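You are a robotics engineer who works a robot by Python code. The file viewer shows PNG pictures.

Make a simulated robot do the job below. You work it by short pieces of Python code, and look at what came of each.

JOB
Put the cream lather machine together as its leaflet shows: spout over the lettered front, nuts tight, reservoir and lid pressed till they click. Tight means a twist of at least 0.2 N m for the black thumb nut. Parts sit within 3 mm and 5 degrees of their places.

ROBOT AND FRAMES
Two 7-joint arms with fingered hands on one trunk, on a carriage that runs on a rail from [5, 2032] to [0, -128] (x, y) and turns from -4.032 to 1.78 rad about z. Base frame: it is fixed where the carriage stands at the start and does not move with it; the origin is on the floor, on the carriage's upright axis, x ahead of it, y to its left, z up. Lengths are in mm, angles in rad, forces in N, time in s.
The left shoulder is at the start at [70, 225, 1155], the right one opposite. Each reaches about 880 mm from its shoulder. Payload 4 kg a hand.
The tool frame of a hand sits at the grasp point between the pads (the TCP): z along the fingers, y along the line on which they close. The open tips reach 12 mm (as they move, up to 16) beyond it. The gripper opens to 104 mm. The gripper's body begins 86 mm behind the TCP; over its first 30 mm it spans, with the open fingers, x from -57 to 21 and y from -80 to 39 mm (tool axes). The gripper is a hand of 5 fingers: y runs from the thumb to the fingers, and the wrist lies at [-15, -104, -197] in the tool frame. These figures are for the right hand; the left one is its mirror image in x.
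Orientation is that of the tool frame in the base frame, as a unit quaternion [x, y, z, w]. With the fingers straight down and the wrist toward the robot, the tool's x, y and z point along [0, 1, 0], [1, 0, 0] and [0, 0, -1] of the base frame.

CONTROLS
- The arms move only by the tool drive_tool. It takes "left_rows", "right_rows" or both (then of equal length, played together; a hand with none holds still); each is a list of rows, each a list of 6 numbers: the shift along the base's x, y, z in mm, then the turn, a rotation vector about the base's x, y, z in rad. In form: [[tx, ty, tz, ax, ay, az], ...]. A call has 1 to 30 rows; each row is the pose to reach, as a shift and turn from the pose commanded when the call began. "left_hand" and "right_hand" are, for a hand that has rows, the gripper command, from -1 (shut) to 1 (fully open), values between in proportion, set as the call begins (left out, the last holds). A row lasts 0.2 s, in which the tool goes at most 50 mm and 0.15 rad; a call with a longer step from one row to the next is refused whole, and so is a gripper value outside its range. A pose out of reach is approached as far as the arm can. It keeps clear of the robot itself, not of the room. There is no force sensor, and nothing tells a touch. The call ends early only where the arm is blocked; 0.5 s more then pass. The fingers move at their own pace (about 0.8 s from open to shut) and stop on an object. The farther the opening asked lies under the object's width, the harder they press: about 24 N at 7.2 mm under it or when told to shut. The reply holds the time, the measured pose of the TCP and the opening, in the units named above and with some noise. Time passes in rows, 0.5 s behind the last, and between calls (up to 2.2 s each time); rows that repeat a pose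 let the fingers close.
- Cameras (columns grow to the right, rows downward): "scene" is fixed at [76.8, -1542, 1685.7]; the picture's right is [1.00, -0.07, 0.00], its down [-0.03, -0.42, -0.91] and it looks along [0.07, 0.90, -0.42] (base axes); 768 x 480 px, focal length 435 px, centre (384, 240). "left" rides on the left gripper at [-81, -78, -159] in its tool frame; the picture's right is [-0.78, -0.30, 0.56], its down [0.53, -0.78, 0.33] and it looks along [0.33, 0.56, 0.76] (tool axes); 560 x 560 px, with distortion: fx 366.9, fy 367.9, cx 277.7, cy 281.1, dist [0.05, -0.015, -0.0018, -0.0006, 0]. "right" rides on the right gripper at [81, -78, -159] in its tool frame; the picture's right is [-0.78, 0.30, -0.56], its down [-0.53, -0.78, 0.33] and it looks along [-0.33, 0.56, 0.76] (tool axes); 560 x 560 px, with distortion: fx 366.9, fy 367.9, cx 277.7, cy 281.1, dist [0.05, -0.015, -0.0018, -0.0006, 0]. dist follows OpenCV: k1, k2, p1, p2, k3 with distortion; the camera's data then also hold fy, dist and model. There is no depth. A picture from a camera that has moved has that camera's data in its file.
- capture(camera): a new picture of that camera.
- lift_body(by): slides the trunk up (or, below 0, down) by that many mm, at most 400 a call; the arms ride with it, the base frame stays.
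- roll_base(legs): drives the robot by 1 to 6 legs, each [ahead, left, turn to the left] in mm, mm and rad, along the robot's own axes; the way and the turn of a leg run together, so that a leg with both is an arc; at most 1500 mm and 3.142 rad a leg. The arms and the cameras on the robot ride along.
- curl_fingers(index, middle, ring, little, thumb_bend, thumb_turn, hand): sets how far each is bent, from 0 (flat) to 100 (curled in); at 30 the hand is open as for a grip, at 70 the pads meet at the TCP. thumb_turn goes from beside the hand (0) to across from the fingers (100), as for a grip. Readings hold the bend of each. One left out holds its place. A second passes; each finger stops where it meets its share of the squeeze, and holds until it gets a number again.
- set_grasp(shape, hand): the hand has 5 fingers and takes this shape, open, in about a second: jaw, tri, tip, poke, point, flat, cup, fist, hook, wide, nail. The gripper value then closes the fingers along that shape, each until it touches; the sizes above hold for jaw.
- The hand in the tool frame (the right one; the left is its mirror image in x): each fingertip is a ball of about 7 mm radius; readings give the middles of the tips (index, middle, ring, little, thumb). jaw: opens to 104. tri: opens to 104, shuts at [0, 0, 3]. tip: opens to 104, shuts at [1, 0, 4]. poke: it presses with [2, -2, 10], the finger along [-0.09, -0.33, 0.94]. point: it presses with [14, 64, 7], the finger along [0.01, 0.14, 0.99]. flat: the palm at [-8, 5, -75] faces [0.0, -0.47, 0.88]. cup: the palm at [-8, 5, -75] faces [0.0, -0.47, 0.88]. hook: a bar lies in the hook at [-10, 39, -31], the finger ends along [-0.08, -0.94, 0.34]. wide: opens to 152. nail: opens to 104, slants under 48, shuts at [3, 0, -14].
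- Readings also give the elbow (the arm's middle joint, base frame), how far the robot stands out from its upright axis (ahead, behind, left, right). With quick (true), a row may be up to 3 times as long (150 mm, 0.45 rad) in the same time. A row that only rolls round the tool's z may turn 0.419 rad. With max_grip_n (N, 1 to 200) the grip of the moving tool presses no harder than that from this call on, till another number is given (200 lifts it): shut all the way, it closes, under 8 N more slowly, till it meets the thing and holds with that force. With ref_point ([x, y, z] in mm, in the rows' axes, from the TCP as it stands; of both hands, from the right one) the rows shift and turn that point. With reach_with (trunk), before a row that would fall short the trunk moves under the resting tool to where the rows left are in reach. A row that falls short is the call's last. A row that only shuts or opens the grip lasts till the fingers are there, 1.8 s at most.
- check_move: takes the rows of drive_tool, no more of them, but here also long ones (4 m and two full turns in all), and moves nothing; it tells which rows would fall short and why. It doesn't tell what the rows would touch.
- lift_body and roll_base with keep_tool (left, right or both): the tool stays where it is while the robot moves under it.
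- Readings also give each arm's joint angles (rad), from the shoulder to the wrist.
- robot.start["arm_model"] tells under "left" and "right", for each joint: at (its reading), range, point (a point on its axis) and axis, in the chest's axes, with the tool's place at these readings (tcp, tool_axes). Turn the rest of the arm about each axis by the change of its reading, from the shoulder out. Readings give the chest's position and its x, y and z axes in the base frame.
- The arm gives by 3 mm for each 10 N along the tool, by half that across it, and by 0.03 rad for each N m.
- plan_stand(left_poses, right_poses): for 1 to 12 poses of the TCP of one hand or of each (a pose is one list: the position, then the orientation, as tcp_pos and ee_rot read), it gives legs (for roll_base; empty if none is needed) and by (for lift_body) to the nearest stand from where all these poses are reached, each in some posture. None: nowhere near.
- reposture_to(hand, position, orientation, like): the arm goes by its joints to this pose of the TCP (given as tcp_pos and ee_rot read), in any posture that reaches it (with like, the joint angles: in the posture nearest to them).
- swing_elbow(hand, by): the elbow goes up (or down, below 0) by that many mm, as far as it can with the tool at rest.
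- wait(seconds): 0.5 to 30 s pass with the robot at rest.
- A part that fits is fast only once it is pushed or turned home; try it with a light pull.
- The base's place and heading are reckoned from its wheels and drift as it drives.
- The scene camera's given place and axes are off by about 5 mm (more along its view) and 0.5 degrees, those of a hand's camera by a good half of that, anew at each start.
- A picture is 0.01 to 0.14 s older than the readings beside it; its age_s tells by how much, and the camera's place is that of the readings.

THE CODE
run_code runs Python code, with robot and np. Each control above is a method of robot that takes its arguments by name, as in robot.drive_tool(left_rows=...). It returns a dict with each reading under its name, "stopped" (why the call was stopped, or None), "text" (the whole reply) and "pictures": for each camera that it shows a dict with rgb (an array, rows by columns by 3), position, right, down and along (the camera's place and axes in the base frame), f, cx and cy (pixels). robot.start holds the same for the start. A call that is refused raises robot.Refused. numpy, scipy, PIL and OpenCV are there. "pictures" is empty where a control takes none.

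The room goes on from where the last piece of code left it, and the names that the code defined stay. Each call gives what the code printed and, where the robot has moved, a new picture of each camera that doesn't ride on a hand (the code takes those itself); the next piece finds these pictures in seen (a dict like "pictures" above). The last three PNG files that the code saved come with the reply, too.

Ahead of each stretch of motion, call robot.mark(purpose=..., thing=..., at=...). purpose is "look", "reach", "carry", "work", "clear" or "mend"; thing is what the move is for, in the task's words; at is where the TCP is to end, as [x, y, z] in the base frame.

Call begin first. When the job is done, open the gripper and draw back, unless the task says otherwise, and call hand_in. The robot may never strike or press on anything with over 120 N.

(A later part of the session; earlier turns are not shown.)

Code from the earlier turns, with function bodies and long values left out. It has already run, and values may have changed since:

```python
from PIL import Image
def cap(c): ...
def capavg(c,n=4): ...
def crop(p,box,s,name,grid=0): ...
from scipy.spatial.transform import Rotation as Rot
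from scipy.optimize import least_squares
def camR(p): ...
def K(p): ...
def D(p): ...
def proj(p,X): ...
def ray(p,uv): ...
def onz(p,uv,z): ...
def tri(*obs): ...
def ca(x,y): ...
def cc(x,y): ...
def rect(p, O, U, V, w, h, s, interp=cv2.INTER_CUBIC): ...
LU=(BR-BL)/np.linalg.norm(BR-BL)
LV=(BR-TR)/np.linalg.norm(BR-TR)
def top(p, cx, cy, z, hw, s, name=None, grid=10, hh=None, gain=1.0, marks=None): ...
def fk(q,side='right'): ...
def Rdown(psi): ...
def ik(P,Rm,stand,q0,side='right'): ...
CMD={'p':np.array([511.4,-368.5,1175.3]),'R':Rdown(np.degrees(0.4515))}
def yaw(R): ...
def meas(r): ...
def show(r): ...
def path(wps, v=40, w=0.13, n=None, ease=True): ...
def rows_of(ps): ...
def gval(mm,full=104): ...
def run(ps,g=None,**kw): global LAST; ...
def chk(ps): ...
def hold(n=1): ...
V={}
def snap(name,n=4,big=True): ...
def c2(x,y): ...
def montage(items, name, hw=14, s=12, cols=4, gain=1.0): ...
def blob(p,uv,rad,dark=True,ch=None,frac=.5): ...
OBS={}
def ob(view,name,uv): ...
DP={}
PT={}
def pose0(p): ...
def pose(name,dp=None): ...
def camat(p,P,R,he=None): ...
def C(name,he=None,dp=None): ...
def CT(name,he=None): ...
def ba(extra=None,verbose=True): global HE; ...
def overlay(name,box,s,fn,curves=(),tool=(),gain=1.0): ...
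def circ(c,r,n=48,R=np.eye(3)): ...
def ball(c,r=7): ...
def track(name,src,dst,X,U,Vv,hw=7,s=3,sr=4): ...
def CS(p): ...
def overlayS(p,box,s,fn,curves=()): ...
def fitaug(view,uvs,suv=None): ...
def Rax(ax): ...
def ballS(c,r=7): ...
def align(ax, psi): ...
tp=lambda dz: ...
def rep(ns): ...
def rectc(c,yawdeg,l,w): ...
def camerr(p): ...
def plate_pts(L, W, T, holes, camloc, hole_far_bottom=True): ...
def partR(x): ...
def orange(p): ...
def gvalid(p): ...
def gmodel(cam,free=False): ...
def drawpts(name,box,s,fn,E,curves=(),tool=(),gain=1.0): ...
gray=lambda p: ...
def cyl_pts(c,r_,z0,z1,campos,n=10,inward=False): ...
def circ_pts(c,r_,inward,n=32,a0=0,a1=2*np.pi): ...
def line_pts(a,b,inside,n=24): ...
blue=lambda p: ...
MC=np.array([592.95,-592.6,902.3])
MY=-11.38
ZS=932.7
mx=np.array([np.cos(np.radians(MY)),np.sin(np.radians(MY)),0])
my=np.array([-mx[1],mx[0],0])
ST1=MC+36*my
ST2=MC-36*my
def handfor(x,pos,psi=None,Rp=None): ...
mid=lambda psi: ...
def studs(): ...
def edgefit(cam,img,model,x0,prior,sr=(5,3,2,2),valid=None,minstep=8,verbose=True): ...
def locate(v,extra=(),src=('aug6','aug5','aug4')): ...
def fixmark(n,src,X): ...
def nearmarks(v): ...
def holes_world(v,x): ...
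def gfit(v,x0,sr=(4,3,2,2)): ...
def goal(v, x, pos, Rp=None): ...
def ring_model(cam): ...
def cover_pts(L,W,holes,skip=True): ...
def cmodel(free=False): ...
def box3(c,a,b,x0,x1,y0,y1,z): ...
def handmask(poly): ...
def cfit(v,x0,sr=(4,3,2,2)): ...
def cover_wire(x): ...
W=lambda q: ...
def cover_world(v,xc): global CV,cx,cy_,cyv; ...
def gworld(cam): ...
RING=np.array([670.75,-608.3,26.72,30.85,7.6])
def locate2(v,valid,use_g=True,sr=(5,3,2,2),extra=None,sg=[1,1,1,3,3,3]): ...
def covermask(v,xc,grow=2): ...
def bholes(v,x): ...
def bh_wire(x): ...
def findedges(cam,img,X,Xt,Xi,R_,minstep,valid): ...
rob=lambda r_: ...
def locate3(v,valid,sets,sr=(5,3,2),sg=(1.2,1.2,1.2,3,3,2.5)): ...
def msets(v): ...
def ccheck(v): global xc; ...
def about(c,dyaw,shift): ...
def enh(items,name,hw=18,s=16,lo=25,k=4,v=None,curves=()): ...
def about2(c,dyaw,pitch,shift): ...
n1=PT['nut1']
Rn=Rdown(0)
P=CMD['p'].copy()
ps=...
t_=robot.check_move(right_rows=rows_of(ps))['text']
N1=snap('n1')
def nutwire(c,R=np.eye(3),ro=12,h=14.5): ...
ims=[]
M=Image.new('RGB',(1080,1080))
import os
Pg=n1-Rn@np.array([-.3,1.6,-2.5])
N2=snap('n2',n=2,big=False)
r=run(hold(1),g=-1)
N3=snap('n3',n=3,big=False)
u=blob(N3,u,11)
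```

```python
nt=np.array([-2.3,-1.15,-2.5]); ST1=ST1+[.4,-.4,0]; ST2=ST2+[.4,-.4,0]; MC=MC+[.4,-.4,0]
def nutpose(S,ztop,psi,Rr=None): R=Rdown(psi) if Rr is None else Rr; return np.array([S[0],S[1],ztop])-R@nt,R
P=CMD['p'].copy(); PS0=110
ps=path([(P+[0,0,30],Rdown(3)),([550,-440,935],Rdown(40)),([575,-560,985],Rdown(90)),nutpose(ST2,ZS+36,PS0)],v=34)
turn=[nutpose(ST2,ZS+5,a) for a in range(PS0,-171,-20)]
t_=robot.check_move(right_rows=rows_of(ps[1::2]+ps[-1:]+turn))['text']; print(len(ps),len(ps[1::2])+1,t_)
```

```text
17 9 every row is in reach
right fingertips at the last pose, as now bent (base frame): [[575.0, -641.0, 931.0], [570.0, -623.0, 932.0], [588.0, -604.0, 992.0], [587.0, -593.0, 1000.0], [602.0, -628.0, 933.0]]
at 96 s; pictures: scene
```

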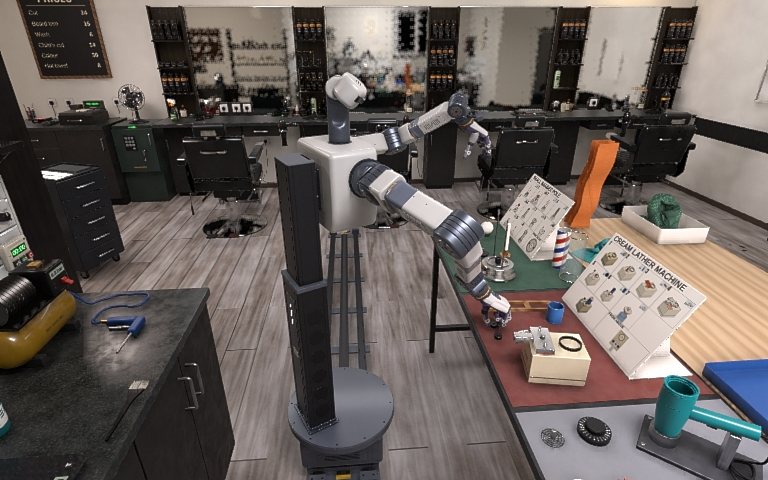

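```python
robot.mark(purpose='carry',thing='black thumb nut',at=nutpose(ST2,ZS+10,PS0)[0].tolist())
r=run(ps)
N4=snap('n4',n=4)
def platewire(zt=14.6): return [box3(MC,mx,my,-25,25,-50,50,zt),circ(ST1+[0,0,zt],3.8),circ(ST2+[0,0,zt],3.8)]
def nutwireT(t,h=12): t=np.array(t); return [circ(t,12),circ(t,3.4),circ(t+[0,0,h],12)]
overlay('n4',(190,280,330,420),8,'b.png',platewire()+[circ(ST2+[0,0,30.4],3),circ(MC+[0,0,28.7],5)],nutwireT(nt),gain=1.6)
```

```text
t 101.2 stop None tcp [ 581.2 -625.7  966.1] err [-2.49  2.3  -0.1 ] rot err mrad [ 2.67 -3.59  4.91] yaw 110.3 open 13.7
  tips [[7.9, 9.6, 2.7], [-6.8, 15.5, 3.9], [-25.0, -4.4, -65.0], [-37.3, -5.9, -70.9], [-0.6, -16.3, 2.3]] q [0.613, 1.382, -0.773, 0.571, -1.066, 1.819, 0.794] elbow [356.7, -572.1, 1228.9] chest z 1285.0
at 101 s; pictures: scene, a.png, b.png
```

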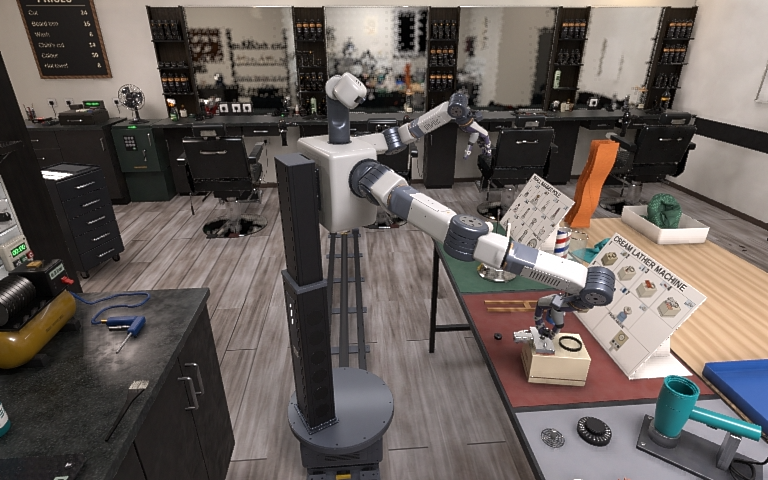

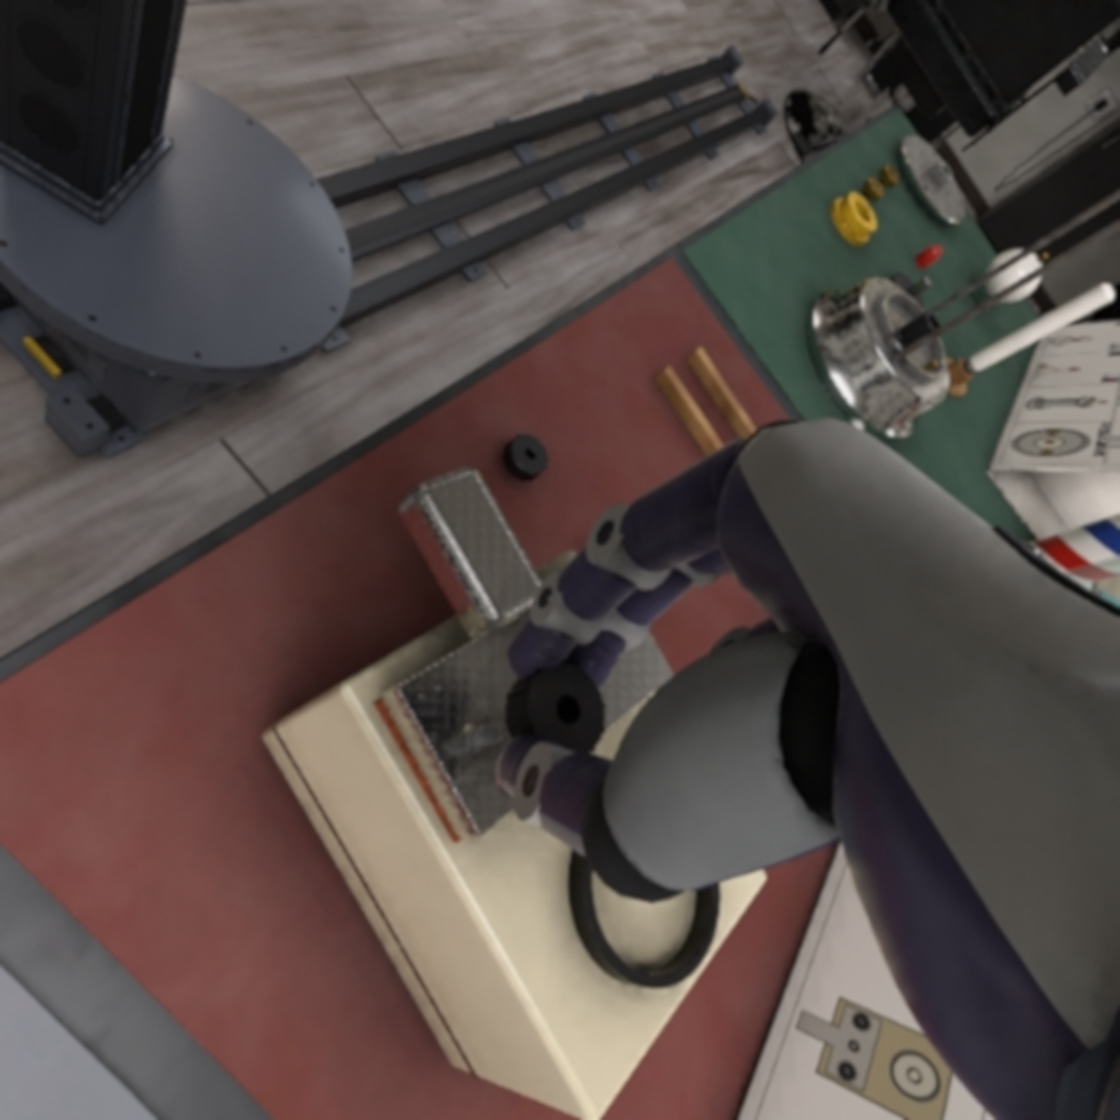

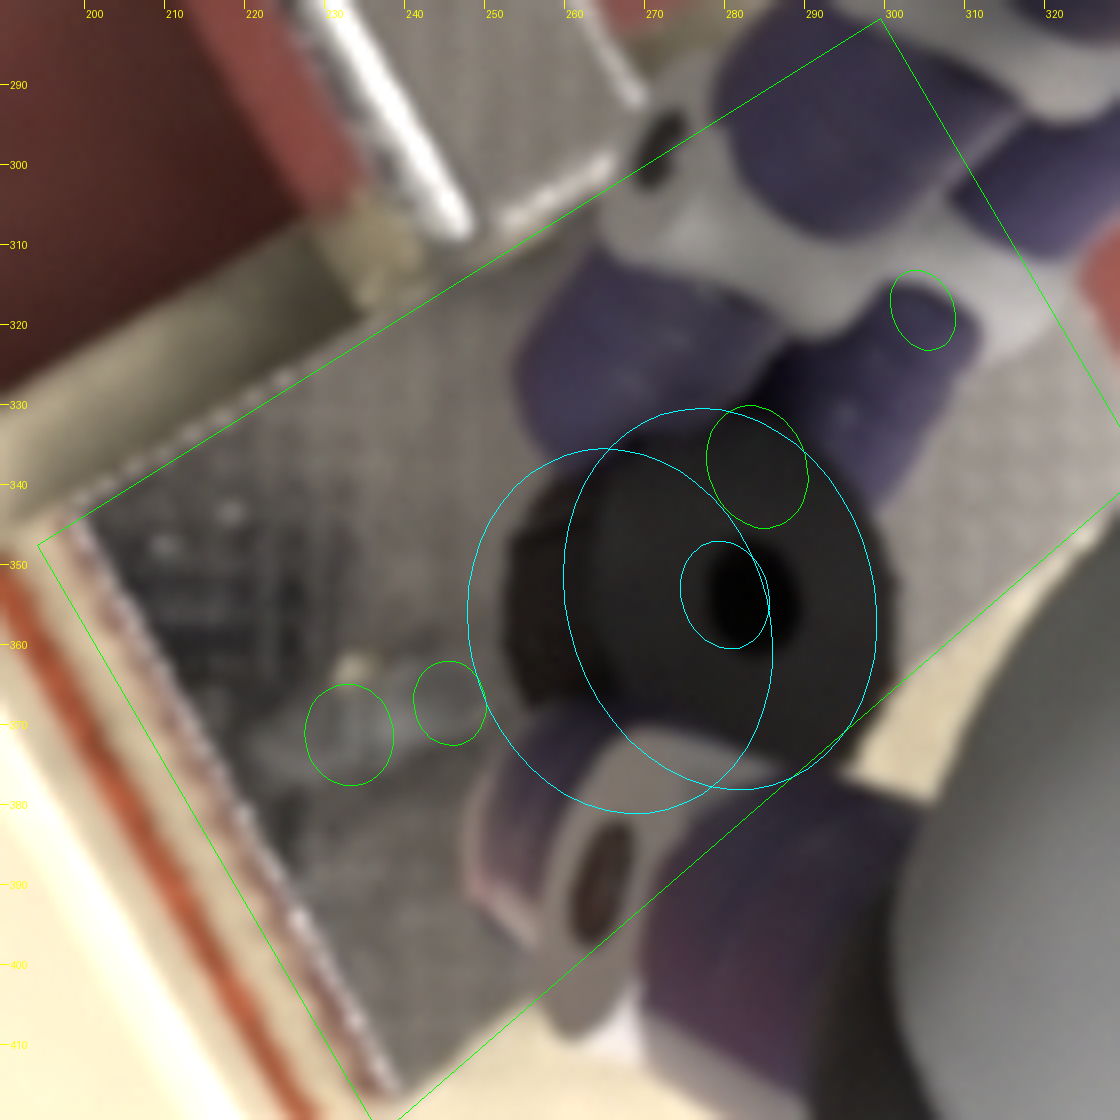

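```python
v='n4'
def plate_model(zt,off=(0,0,0)):
    R=Rot.from_euler('z',MY+90+off[2],degrees=True).as_matrix(); return [a@R.T+MC+[off[0],off[1],zt] for a in cover_pts(100,50,[])]
nmask=handmask([[[250,305],[262,285],[300,250],[370,200],[560,200],[560,560],[440,560],[400,430],[365,442],[325,452],[285,432],[255,410],[244,390],[248,350]]])
def locate4(v,valid,sets,pts=(),sr=(6,4,2),sg=(1.5,1.5,1.5,3,3,3)):
    d=np.zeros(6)
    for R_ in sr:
        cam=C(v,dp=d); XX=[];EE=[];NN=[]
        for (X,Xt,Xi),img,ms in sets(cam):
            ok,E,n=findedges(cam,img,X,Xt,Xi,R_,ms,valid); XX.append(X[ok]);EE.append(E[ok]);NN.append(n[ok])
        X,E,n=map(np.concatenate,(XX,EE,NN))
        def f(y):
            c=C(v,dp=y); return np.concatenate([rob(((proj(c,X)-E)*n).sum(1)/.7)]+[(proj(c,Q)[0]-u)/s for Q,u,s in pts]+[y/np.array(sg)])
        S=least_squares(f,d); d=S.x
    DP[v]=d; print(v,'dp',d,'pose-cmd',pose(v)[0]-V[v]['cmd'][0],Rot.from_matrix(pose(v)[1]@V[v]['cmd'][1].T).as_rotvec()*1e3,'n',[len(x) for x in XX],'rms',round(.7*np.sqrt(np.mean(S.fun[:len(X)]**2)),2),[(proj(C(v),Q)[0]-u).round(1).tolist() for Q,u,s in pts]); return E
pts=[(PT['nut2'],blob(N4,c2(529,455),5),.3)]
if track('Lfrom','aug4',v,PT['Lfrom'],LU,LV,hw=11,sr=6): pts.append((PT['Lfrom'],OBS[(v,'Lfrom')],.4))
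E=locate4(v,nmask,lambda cam:[(ring_model(cam)(RING),gray(N4),20)],pts)
cam=C(v)
x,E1=edgefit(cam,N4['rgb'],lambda x:plate_model(x[3],x[:3]),[0,0,0,14.6],lambda y:np.r_[y[:2]/.4,y[2]/.4,(y[3]-14.6)/2],sr=(5,3,2),minstep=12,valid=nmask)
drawpts(v,(170,260,400,520),4.5,'b.png',np.r_[E,E1],platewire(x[3])+[circ(ST2+[0,0,30.4],3),circ([RING[0],RING[1],MC[2]+7.6],30.85),circ([RING[0],RING[1],MC[2]+7.6],26.7)],[],gain=1.2)
p=dict(capavg('right',12)); q=dict(p); q['rgb']=np.clip((p['rgb'].astype(float)-35)*5,0,255).astype(np.uint8); o=dict(p); o['rgb']=np.clip((p['rgb'].astype(float))*6,0,255).astype(np.uint8)
montage([('',q,(240,367)),('',o,(278,354))],'a.png',hw=30,s=10,cols=2); print(proj(cam,[ST2+[0,0,30.4],ST2+[0,0,x[3]]]))
```

```text
n4 dp [-0.19 -1.97  0.61  4.38  2.29 -4.24] pose-cmd [-1.19 -1.05  0.57] [ 5.72  0.49 -1.79] n [41] rms 0.2 [[0.3, -0.2]]
fit [-0.67  0.71 -0.92 18.5 ] 
  sd [0.28 0.41 0.29 0.91] n 23 / 70 rms px 0.61
[[247.45 365.67]
 [237.84 368.83]]
at 101 s; pictures: b.png, a.png
```

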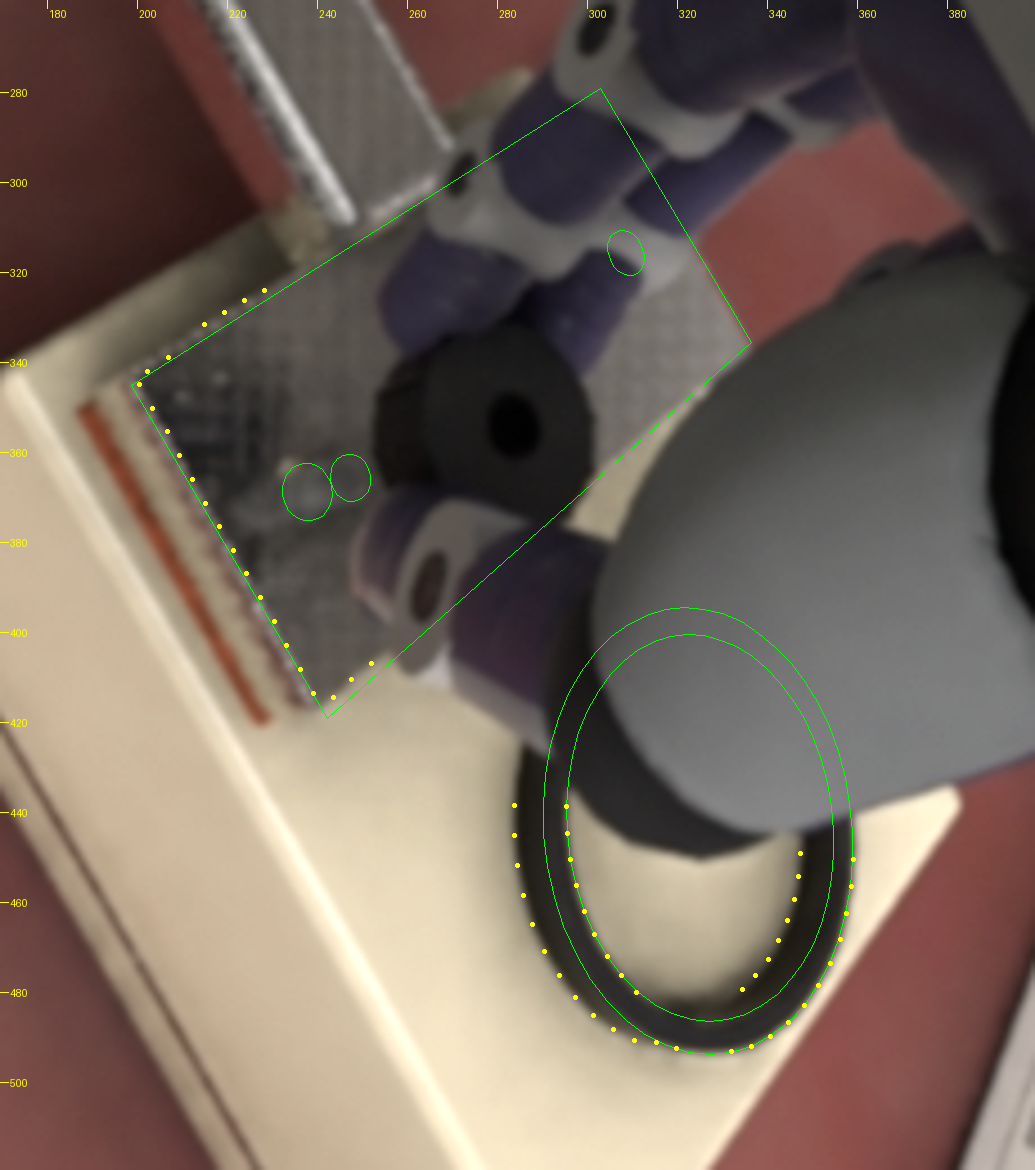

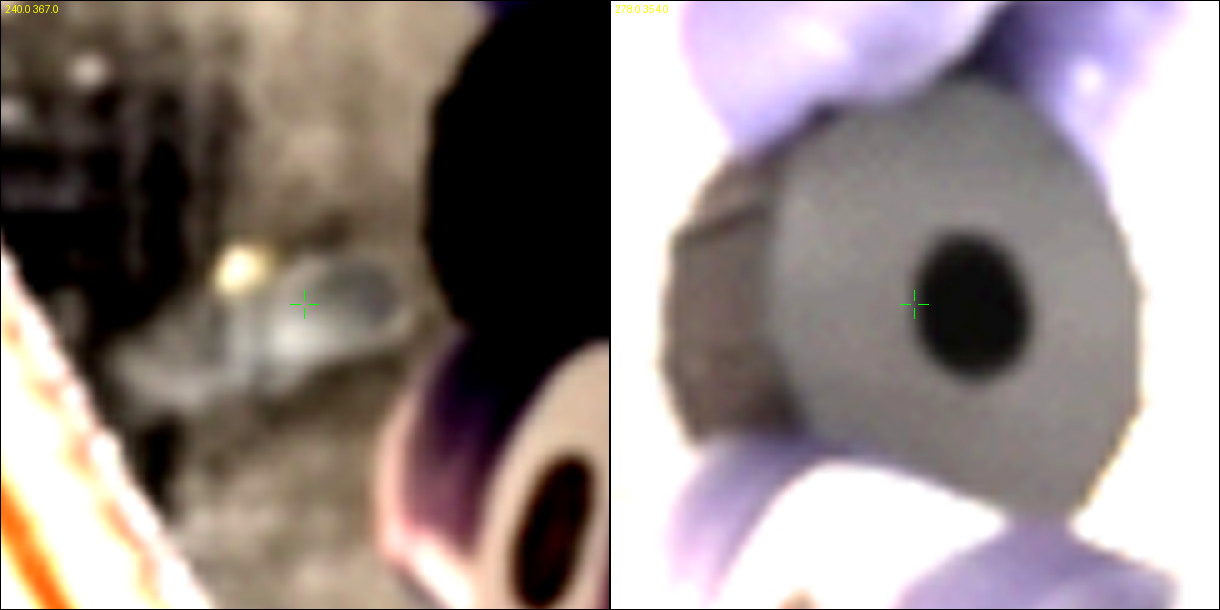

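```python
def nutT(v,uv,z=-2.5): u=blob(V[v],uv,10.5); return onz(CT(v),u,z),u
nt,u=nutT('n4',(283.7,354.2)); print(nt,u)
Sw=onz(C('n4'),(246.1,366.4),ZS-.3); print('stud seen',Sw-ST2)
Sw=Sw*.7+.3*(ST2+[0,0,30.4]); NH=11.5
P_,R_=pose('n4'); off=P_-CMD['p']; nt_=nt+[-.3,0,0]
def tgt(S,zbot): return np.array([S[0],S[1],zbot])-R_@(nt_+[0,0,NH])-off
Rt=CMD['R']; print(tgt(Sw,ZS)-CMD['p'])
r=run([(tgt(Sw,ZS+z),Rt) for z in(18,10,4,1.5,-.5,-2.5)])
N5=snap('n5',n=4,big=False); nt5,u=nutT('n5',u); print(nt5,u,camerr(N5),camerr(N4))
def nshow(v,name='b.png',gain=2.0):
    overlay(v,(200,280,330,420),8,name,platewire(),nutwireT(nt),gain=gain)
nshow('n5')
```

```text
[-4.29 -0.4  -2.5 ] [283.62 354.36]
stud seen [-0.26 -0.81 30.1 ]
[ -0.89  -1.04 -25.07]
t 103.0 stop None tcp [ 582.8 -626.8  939.1] err [-0.    2.24  0.47] rot err mrad [ 1.04 -5.91  2.59] yaw 110.1 open 12.6
  tips [[7.5, 10.1, 4.2], [-8.6, 14.5, 4.2], [-25.0, -4.4, -65.0], [-37.3, -5.9, -70.9], [0.8, -16.9, 2.9]] q [0.628, 1.319, -0.787, 0.482, -1.105, 1.806, 0.738] elbow [362.2, -562.6, 1212.9] chest z 1285.0
[-3.18 -1.05 -2.5 ] [281.56 354.47] (array([ 0.65,  1.14, -0.13]), array([-1.03, -2.46,  2.03])) (array([ 0.96, -0.2 , -0.71]), array([ 1.56, -3.43,  3.56]))
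at 103 s; pictures: scene, b.png
```

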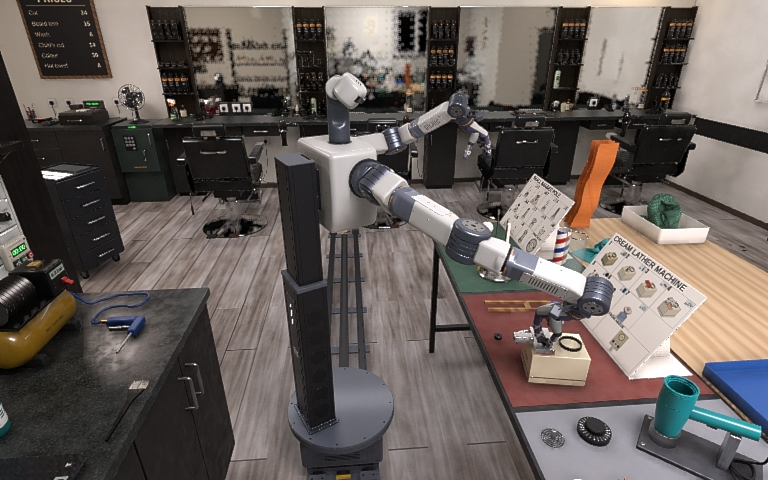

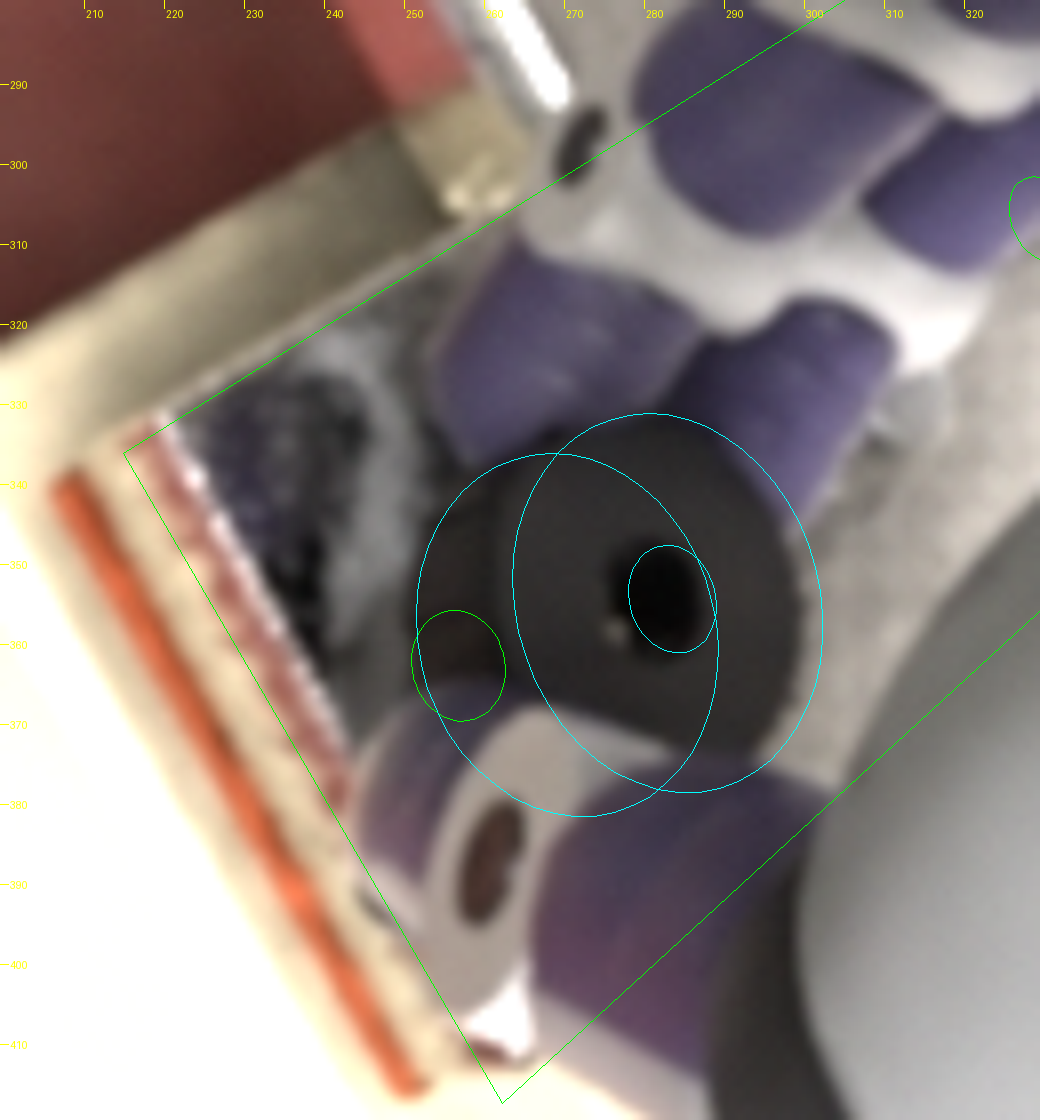

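```python
import inspect
snap('t0',3,True)
print(CMD)
```

```text
{'p': array([ 582.8 , -629.04,  938.63]), 'R': array([[-0.94, -0.34,  0.  ],
       [-0.34,  0.94,  0.  ],
       [ 0.  ,  0.  , -1.  ]])}
at 103 s; pictures: a.png
```

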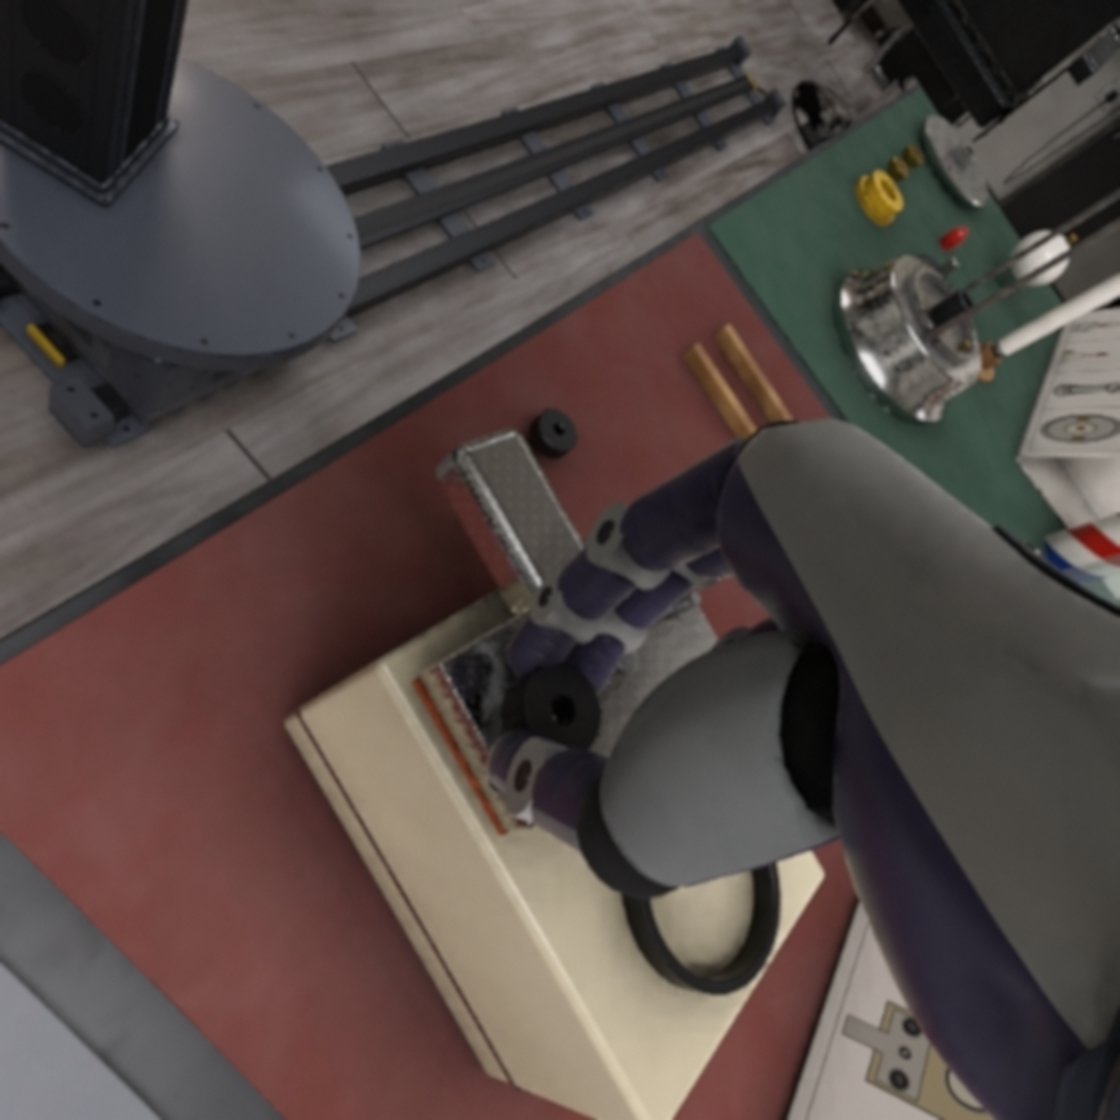

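```python
print(nt, NH, Sw)
robot.mark(purpose="carry",thing="first black thumb nut onto the far stud",at=[582.8,-629.0,934.6])
p0=CMD['p'].copy()
r=run([(p0+[0,0,-2],CMD['R']),(p0+[0,0,-4],CMD['R'])])
snap('t1',4,False)
for v in ['t0','t1']:
    print(v,nutT(v,(281.6,354.5)),pose(v)[0] if isinstance(pose(v),tuple) else pose(v))
overlay('t1',(220,290,340,410),8,'b.png',platewire(),[],gain=2.2)
overlay('t0',(220,290,340,410),8,'a.png',platewire(),[],gain=2.2)
```

```text
[-4.29 -0.4  -2.5 ] 11.5 [ 586.07 -628.86  932.49]
t 103.5 stop None tcp [ 582.9 -627.7  937.2] err [0.1  1.34 2.57] rot err mrad [ 3.01 -5.56  2.59] yaw 110.1 open 12.5
  tips [[9.1, 10.1, 3.4], [-7.4, 13.2, 3.7], [-25.0, -4.4, -65.0], [-37.3, -5.9, -70.9], [0.3, -16.2, 2.6]] q [0.637, 1.311, -0.791, 0.466, -1.114, 1.81, 0.731] elbow [368.2, -557.9, 1213.4] chest z 1284.8
t0 (array([-3.17, -1.06, -2.5 ]), array([281.54, 354.47])) [ 582.8  -628.14  938.82]
t1 (array([-3.07, -0.74, -2.5 ]), array([281.57, 353.84])) [ 582.84 -628.5   935.66]
at 104 s; pictures: scene, b.png, a.png
```

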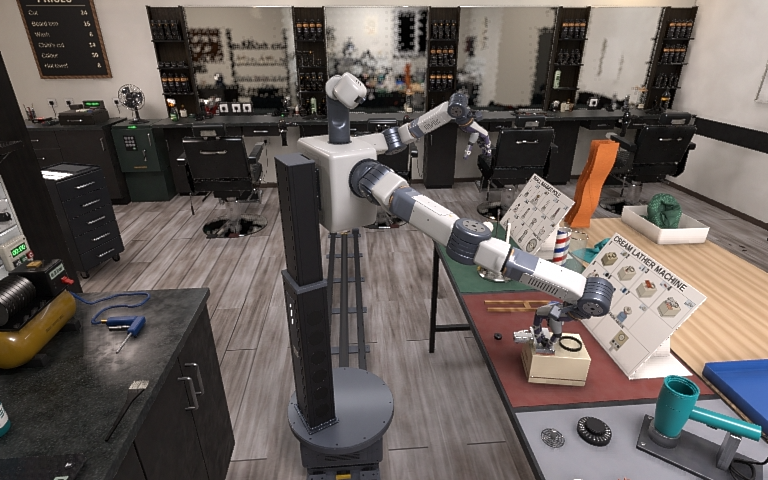

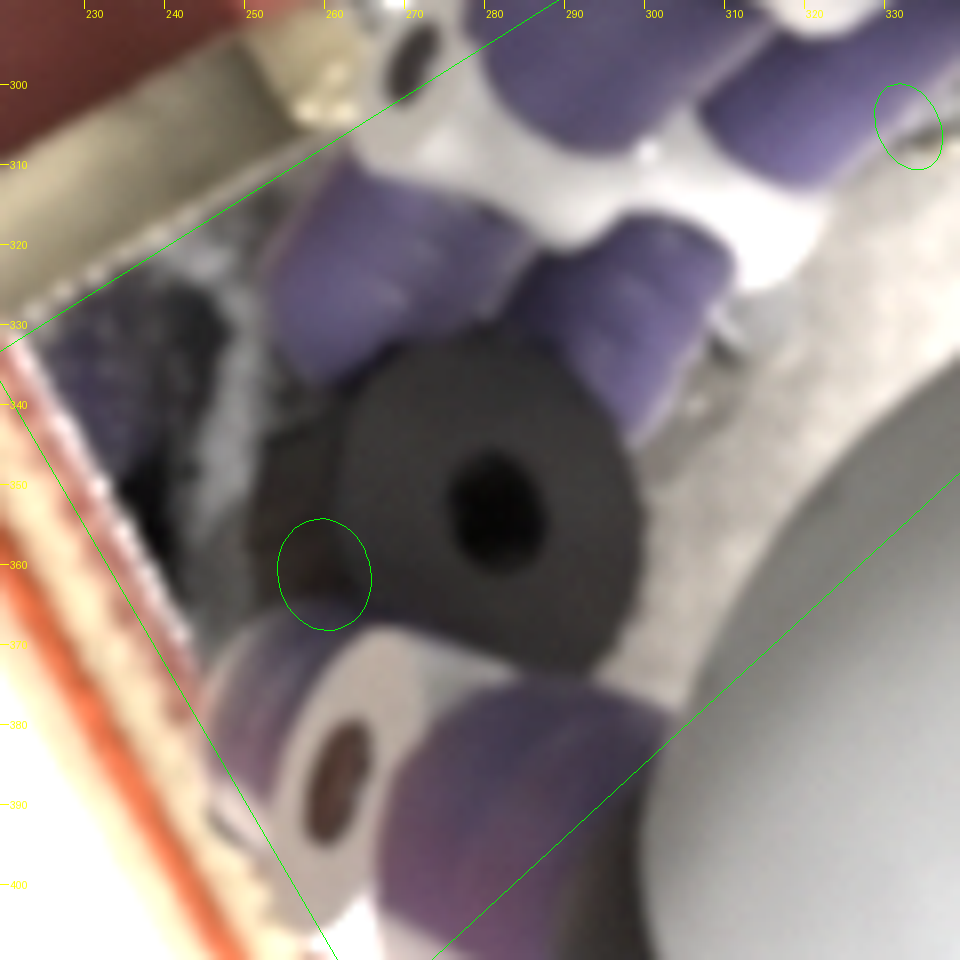

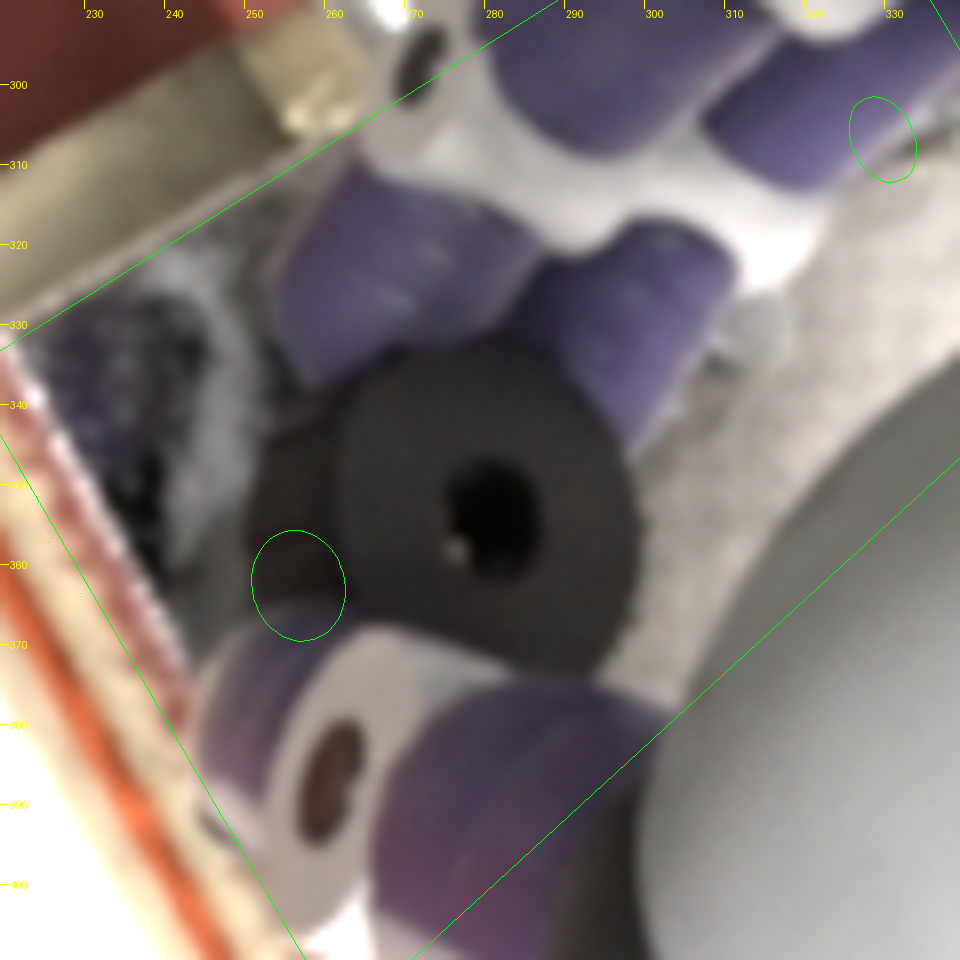

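```python
AX2=np.array([586.0,-628.7,0.])
def turn(ax,dpsi,dz=0.,step=8.0,shift=(0,0)):
    n=int(np.ceil(abs(dpsi)/step)); out=[]
    for i in range(1,n+1):
        u=i/n; out.append(about(np.array([ax[0],ax[1],0.]),dpsi*u,np.array([shift[0]*u,shift[1]*u,dz*u])))
    return out
ps=turn(AX2,-120,-0.5)
print(yaw(CMD['R']),yaw(ps[-1][1]),ps[-1][0]); assert abs(yaw(ps[-1][1])-(-10))<1
chk(ps)
robot.mark(purpose="work",thing="screw the first black thumb nut down",at=[float(x) for x in ps[-1][0]])
r=run(ps)
snap('t2',4,True)
print(nutT('t2',(281.6,354.5)))
overlay('t2',(220,290,340,410),8,'b.png',[],[],gain=2.2)
```

```text
110.0 -9.999999999999984 [ 587.3  -625.76  934.13]
every row is in reach
right fingertips at the last pose, as now bent (base frame): [[600.0, -618.0, 930.0], [600.0, -634.0, 930.0], [579.0, -649.0, 999.0], [575.0, -660.0, 1005.0], [572.0, -621.0, 931.0]]
t 107.0 stop None tcp [ 586.1 -624.1  936. ] err [-1.2   1.66  1.87] rot err mrad [-0.49 -5.64  3.2 ] yaw -9.8 open 12.4
  tips [[10.8, 10.3, 3.8], [-10.9, 14.2, 3.7], [-25.0, -4.4, -65.0], [-37.3, -5.9, -70.9], [2.3, -13.8, 1.9]] q [0.349, 1.925, -1.319, 1.641, 0.637, -0.105, 1.524] elbow [275.9, -605.0, 1378.9] chest z 1284.4
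(array([-5.1 ,  0.94, -2.5 ]), array([285.58, 352.76]))
at 107 s; pictures: scene, a.png, b.png
```

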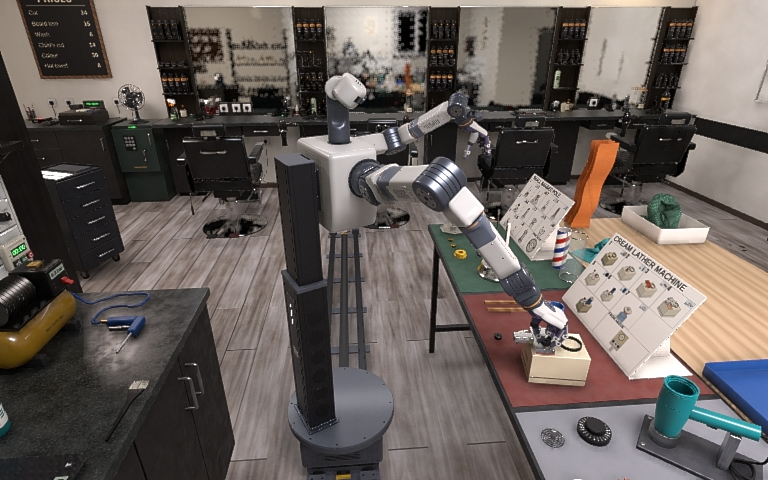

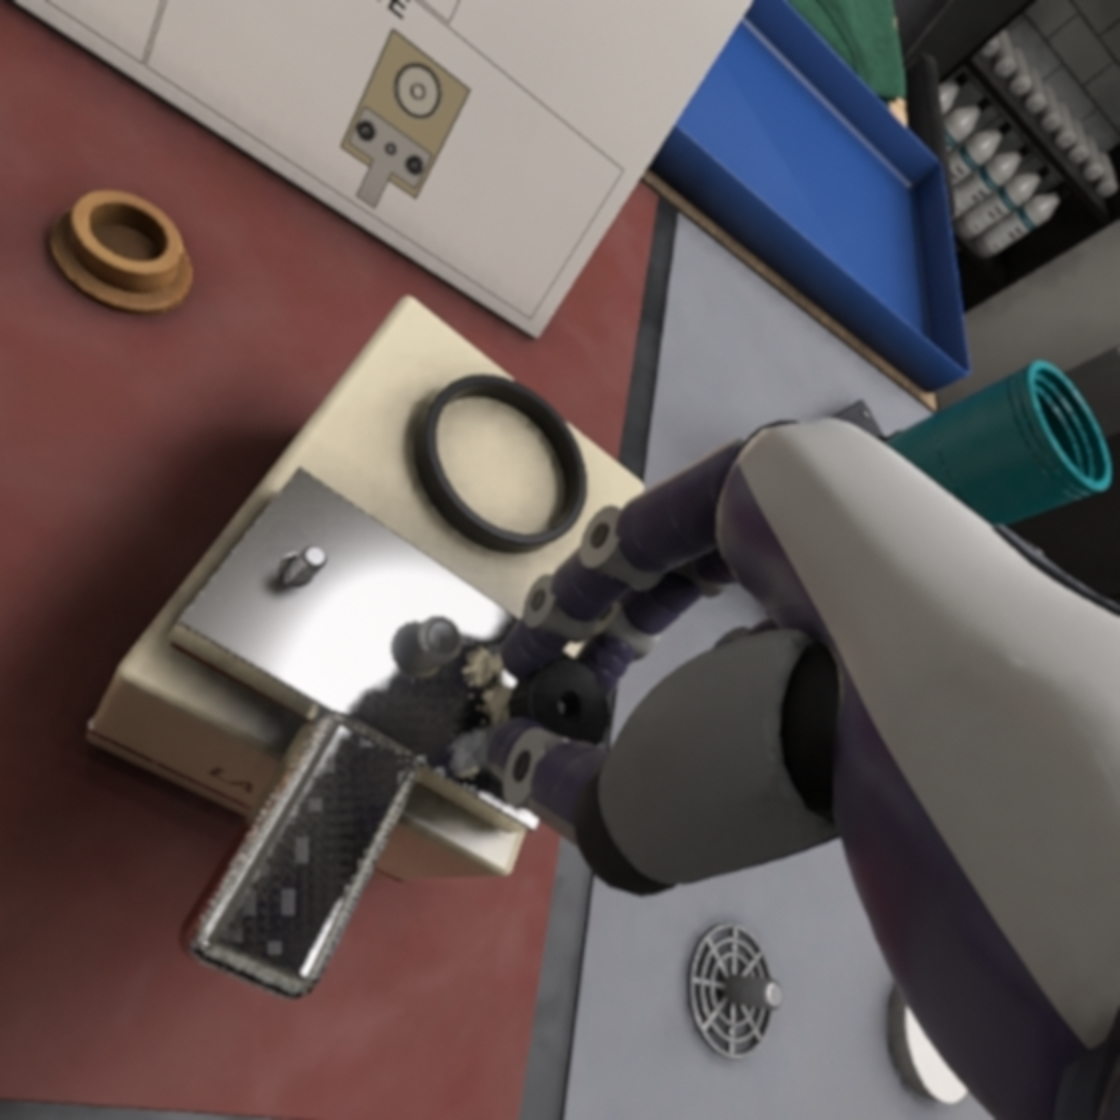

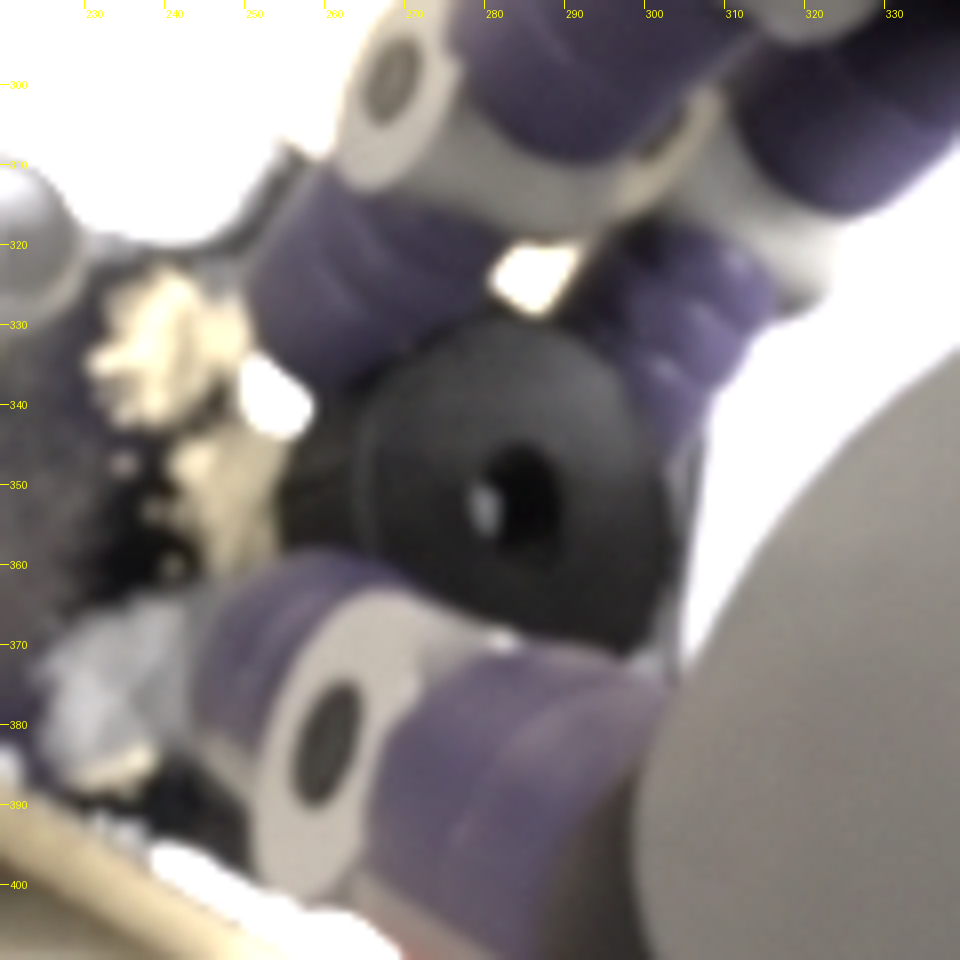

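```python
def ringsets(v):
    def s(cam): return [(ring_model(cam)(RING),gray(V[v]) if callable(gray) else None,8)]
    return s
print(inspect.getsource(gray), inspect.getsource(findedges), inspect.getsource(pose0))
overlay('t2',(70,170,330,430),4,'a.png',platewire()+[circ(np.r_[RING[:2],MC[2]+RING[4]],RING[2]),circ(np.r_[RING[:2],MC[2]+RING[4]],RING[3]),circ(np.r_[ST1[:2],ZS],3),circ(np.r_[ST2[:2],ZS],3)],[],gain=1.2)
```

```text
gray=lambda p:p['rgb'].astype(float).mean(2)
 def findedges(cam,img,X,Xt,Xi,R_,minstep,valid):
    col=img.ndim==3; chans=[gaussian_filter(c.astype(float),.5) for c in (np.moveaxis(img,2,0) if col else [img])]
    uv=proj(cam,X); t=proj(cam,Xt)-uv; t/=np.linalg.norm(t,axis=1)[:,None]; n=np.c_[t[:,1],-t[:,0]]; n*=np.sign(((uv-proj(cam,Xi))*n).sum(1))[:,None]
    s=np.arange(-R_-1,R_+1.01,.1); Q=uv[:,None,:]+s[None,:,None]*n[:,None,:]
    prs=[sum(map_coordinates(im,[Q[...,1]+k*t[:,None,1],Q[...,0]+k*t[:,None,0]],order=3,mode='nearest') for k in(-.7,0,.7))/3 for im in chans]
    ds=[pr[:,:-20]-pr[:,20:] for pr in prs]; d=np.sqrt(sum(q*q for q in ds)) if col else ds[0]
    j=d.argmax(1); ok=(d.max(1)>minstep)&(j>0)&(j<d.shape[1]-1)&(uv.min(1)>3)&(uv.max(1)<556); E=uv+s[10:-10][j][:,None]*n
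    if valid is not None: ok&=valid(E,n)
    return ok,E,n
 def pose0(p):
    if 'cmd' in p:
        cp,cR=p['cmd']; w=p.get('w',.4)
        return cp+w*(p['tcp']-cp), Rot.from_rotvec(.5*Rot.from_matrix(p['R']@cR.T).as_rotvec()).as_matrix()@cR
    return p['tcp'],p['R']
at 107 s; pictures: a.png
```

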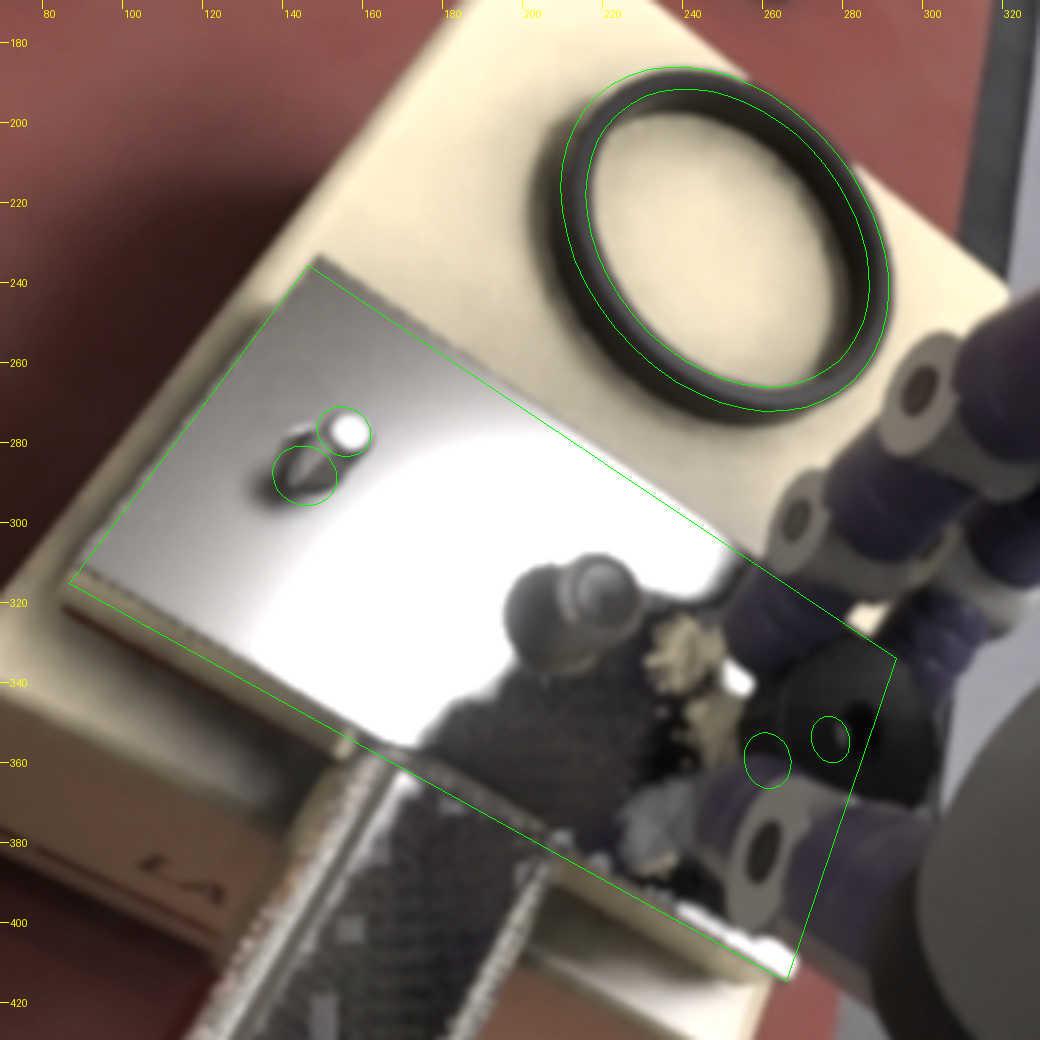

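```python
SA2=np.array([586.1,-628.8])
def stroke(S,ntool,psi1,z1,step=8.3,blend=3):
    psi0=yaw(CMD['R']) if 'PSI' not in globals() else PSI
    n=int(np.ceil(abs(psi1-psi0)/step)); out=[]; z0=CMD['p'][2]
    e0=CMD['p'][:2]-(np.array(S)-(Rdown(psi0)@np.r_[ntool,0])[:2])
    for i in range(1,n+1):
        u=i/n; R=Rdown(psi0+(psi1-psi0)*u); p=np.array(S)-(R@np.r_[ntool,0])[:2]+e0*max(0,1-i/blend)
        out.append((np.r_[p,z0+(z1-z0)*u],R))
    return out
PSI=-10.
ps=stroke(SA2,(-3.8,1.2),-170,CMD['p'][2]-1.0)
print(len(ps),ps[0][0],ps[-1][0],yaw(ps[-1][1])); chk(ps)
robot.mark(purpose="work",thing="screw the first black thumb nut down",at=[float(x) for x in ps[-1][0]])
r=run(ps); PSI=-170.
snap('t3',4,True)
print(nutT('t3',(285.6,352.8)))
overlay('t3',(220,290,340,410),8,'b.png',[circ(np.r_[ST2[:2],ZS],3)],[],gain=2.2)
```

```text
20 [ 587.28 -625.42  934.08] [ 587.94 -632.33  933.13] -170.0
every row is in reach
right fingertips at the last pose, as now bent (base frame): [[580.0, -643.0, 929.0], [572.0, -623.0, 929.0], [588.0, -606.0, 998.0], [587.0, -594.0, 1004.0], [602.0, -632.0, 931.0]]
t 111.5 stop None tcp [ 586.3 -632.   934.1] err [-1.64  0.33  0.97] rot err mrad [1.29 1.53 1.15] yaw -169.9 open 14.6
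  tips [[9.5, 10.6, 2.7], [-15.2, 11.5, 1.8], [-25.0, -4.4, -65.0], [-37.3, -5.9, -70.9], [8.3, -11.4, 0.5]] q [0.744, 1.262, -0.871, 0.78, 1.302, -1.963, 2.845] elbow [381.7, -545.8, 1205.2] chest z 1283.7
(array([-6.52,  1.59, -2.5 ]), array([288.07, 352.94]))
at 112 s; pictures: scene, a.png, b.png
```

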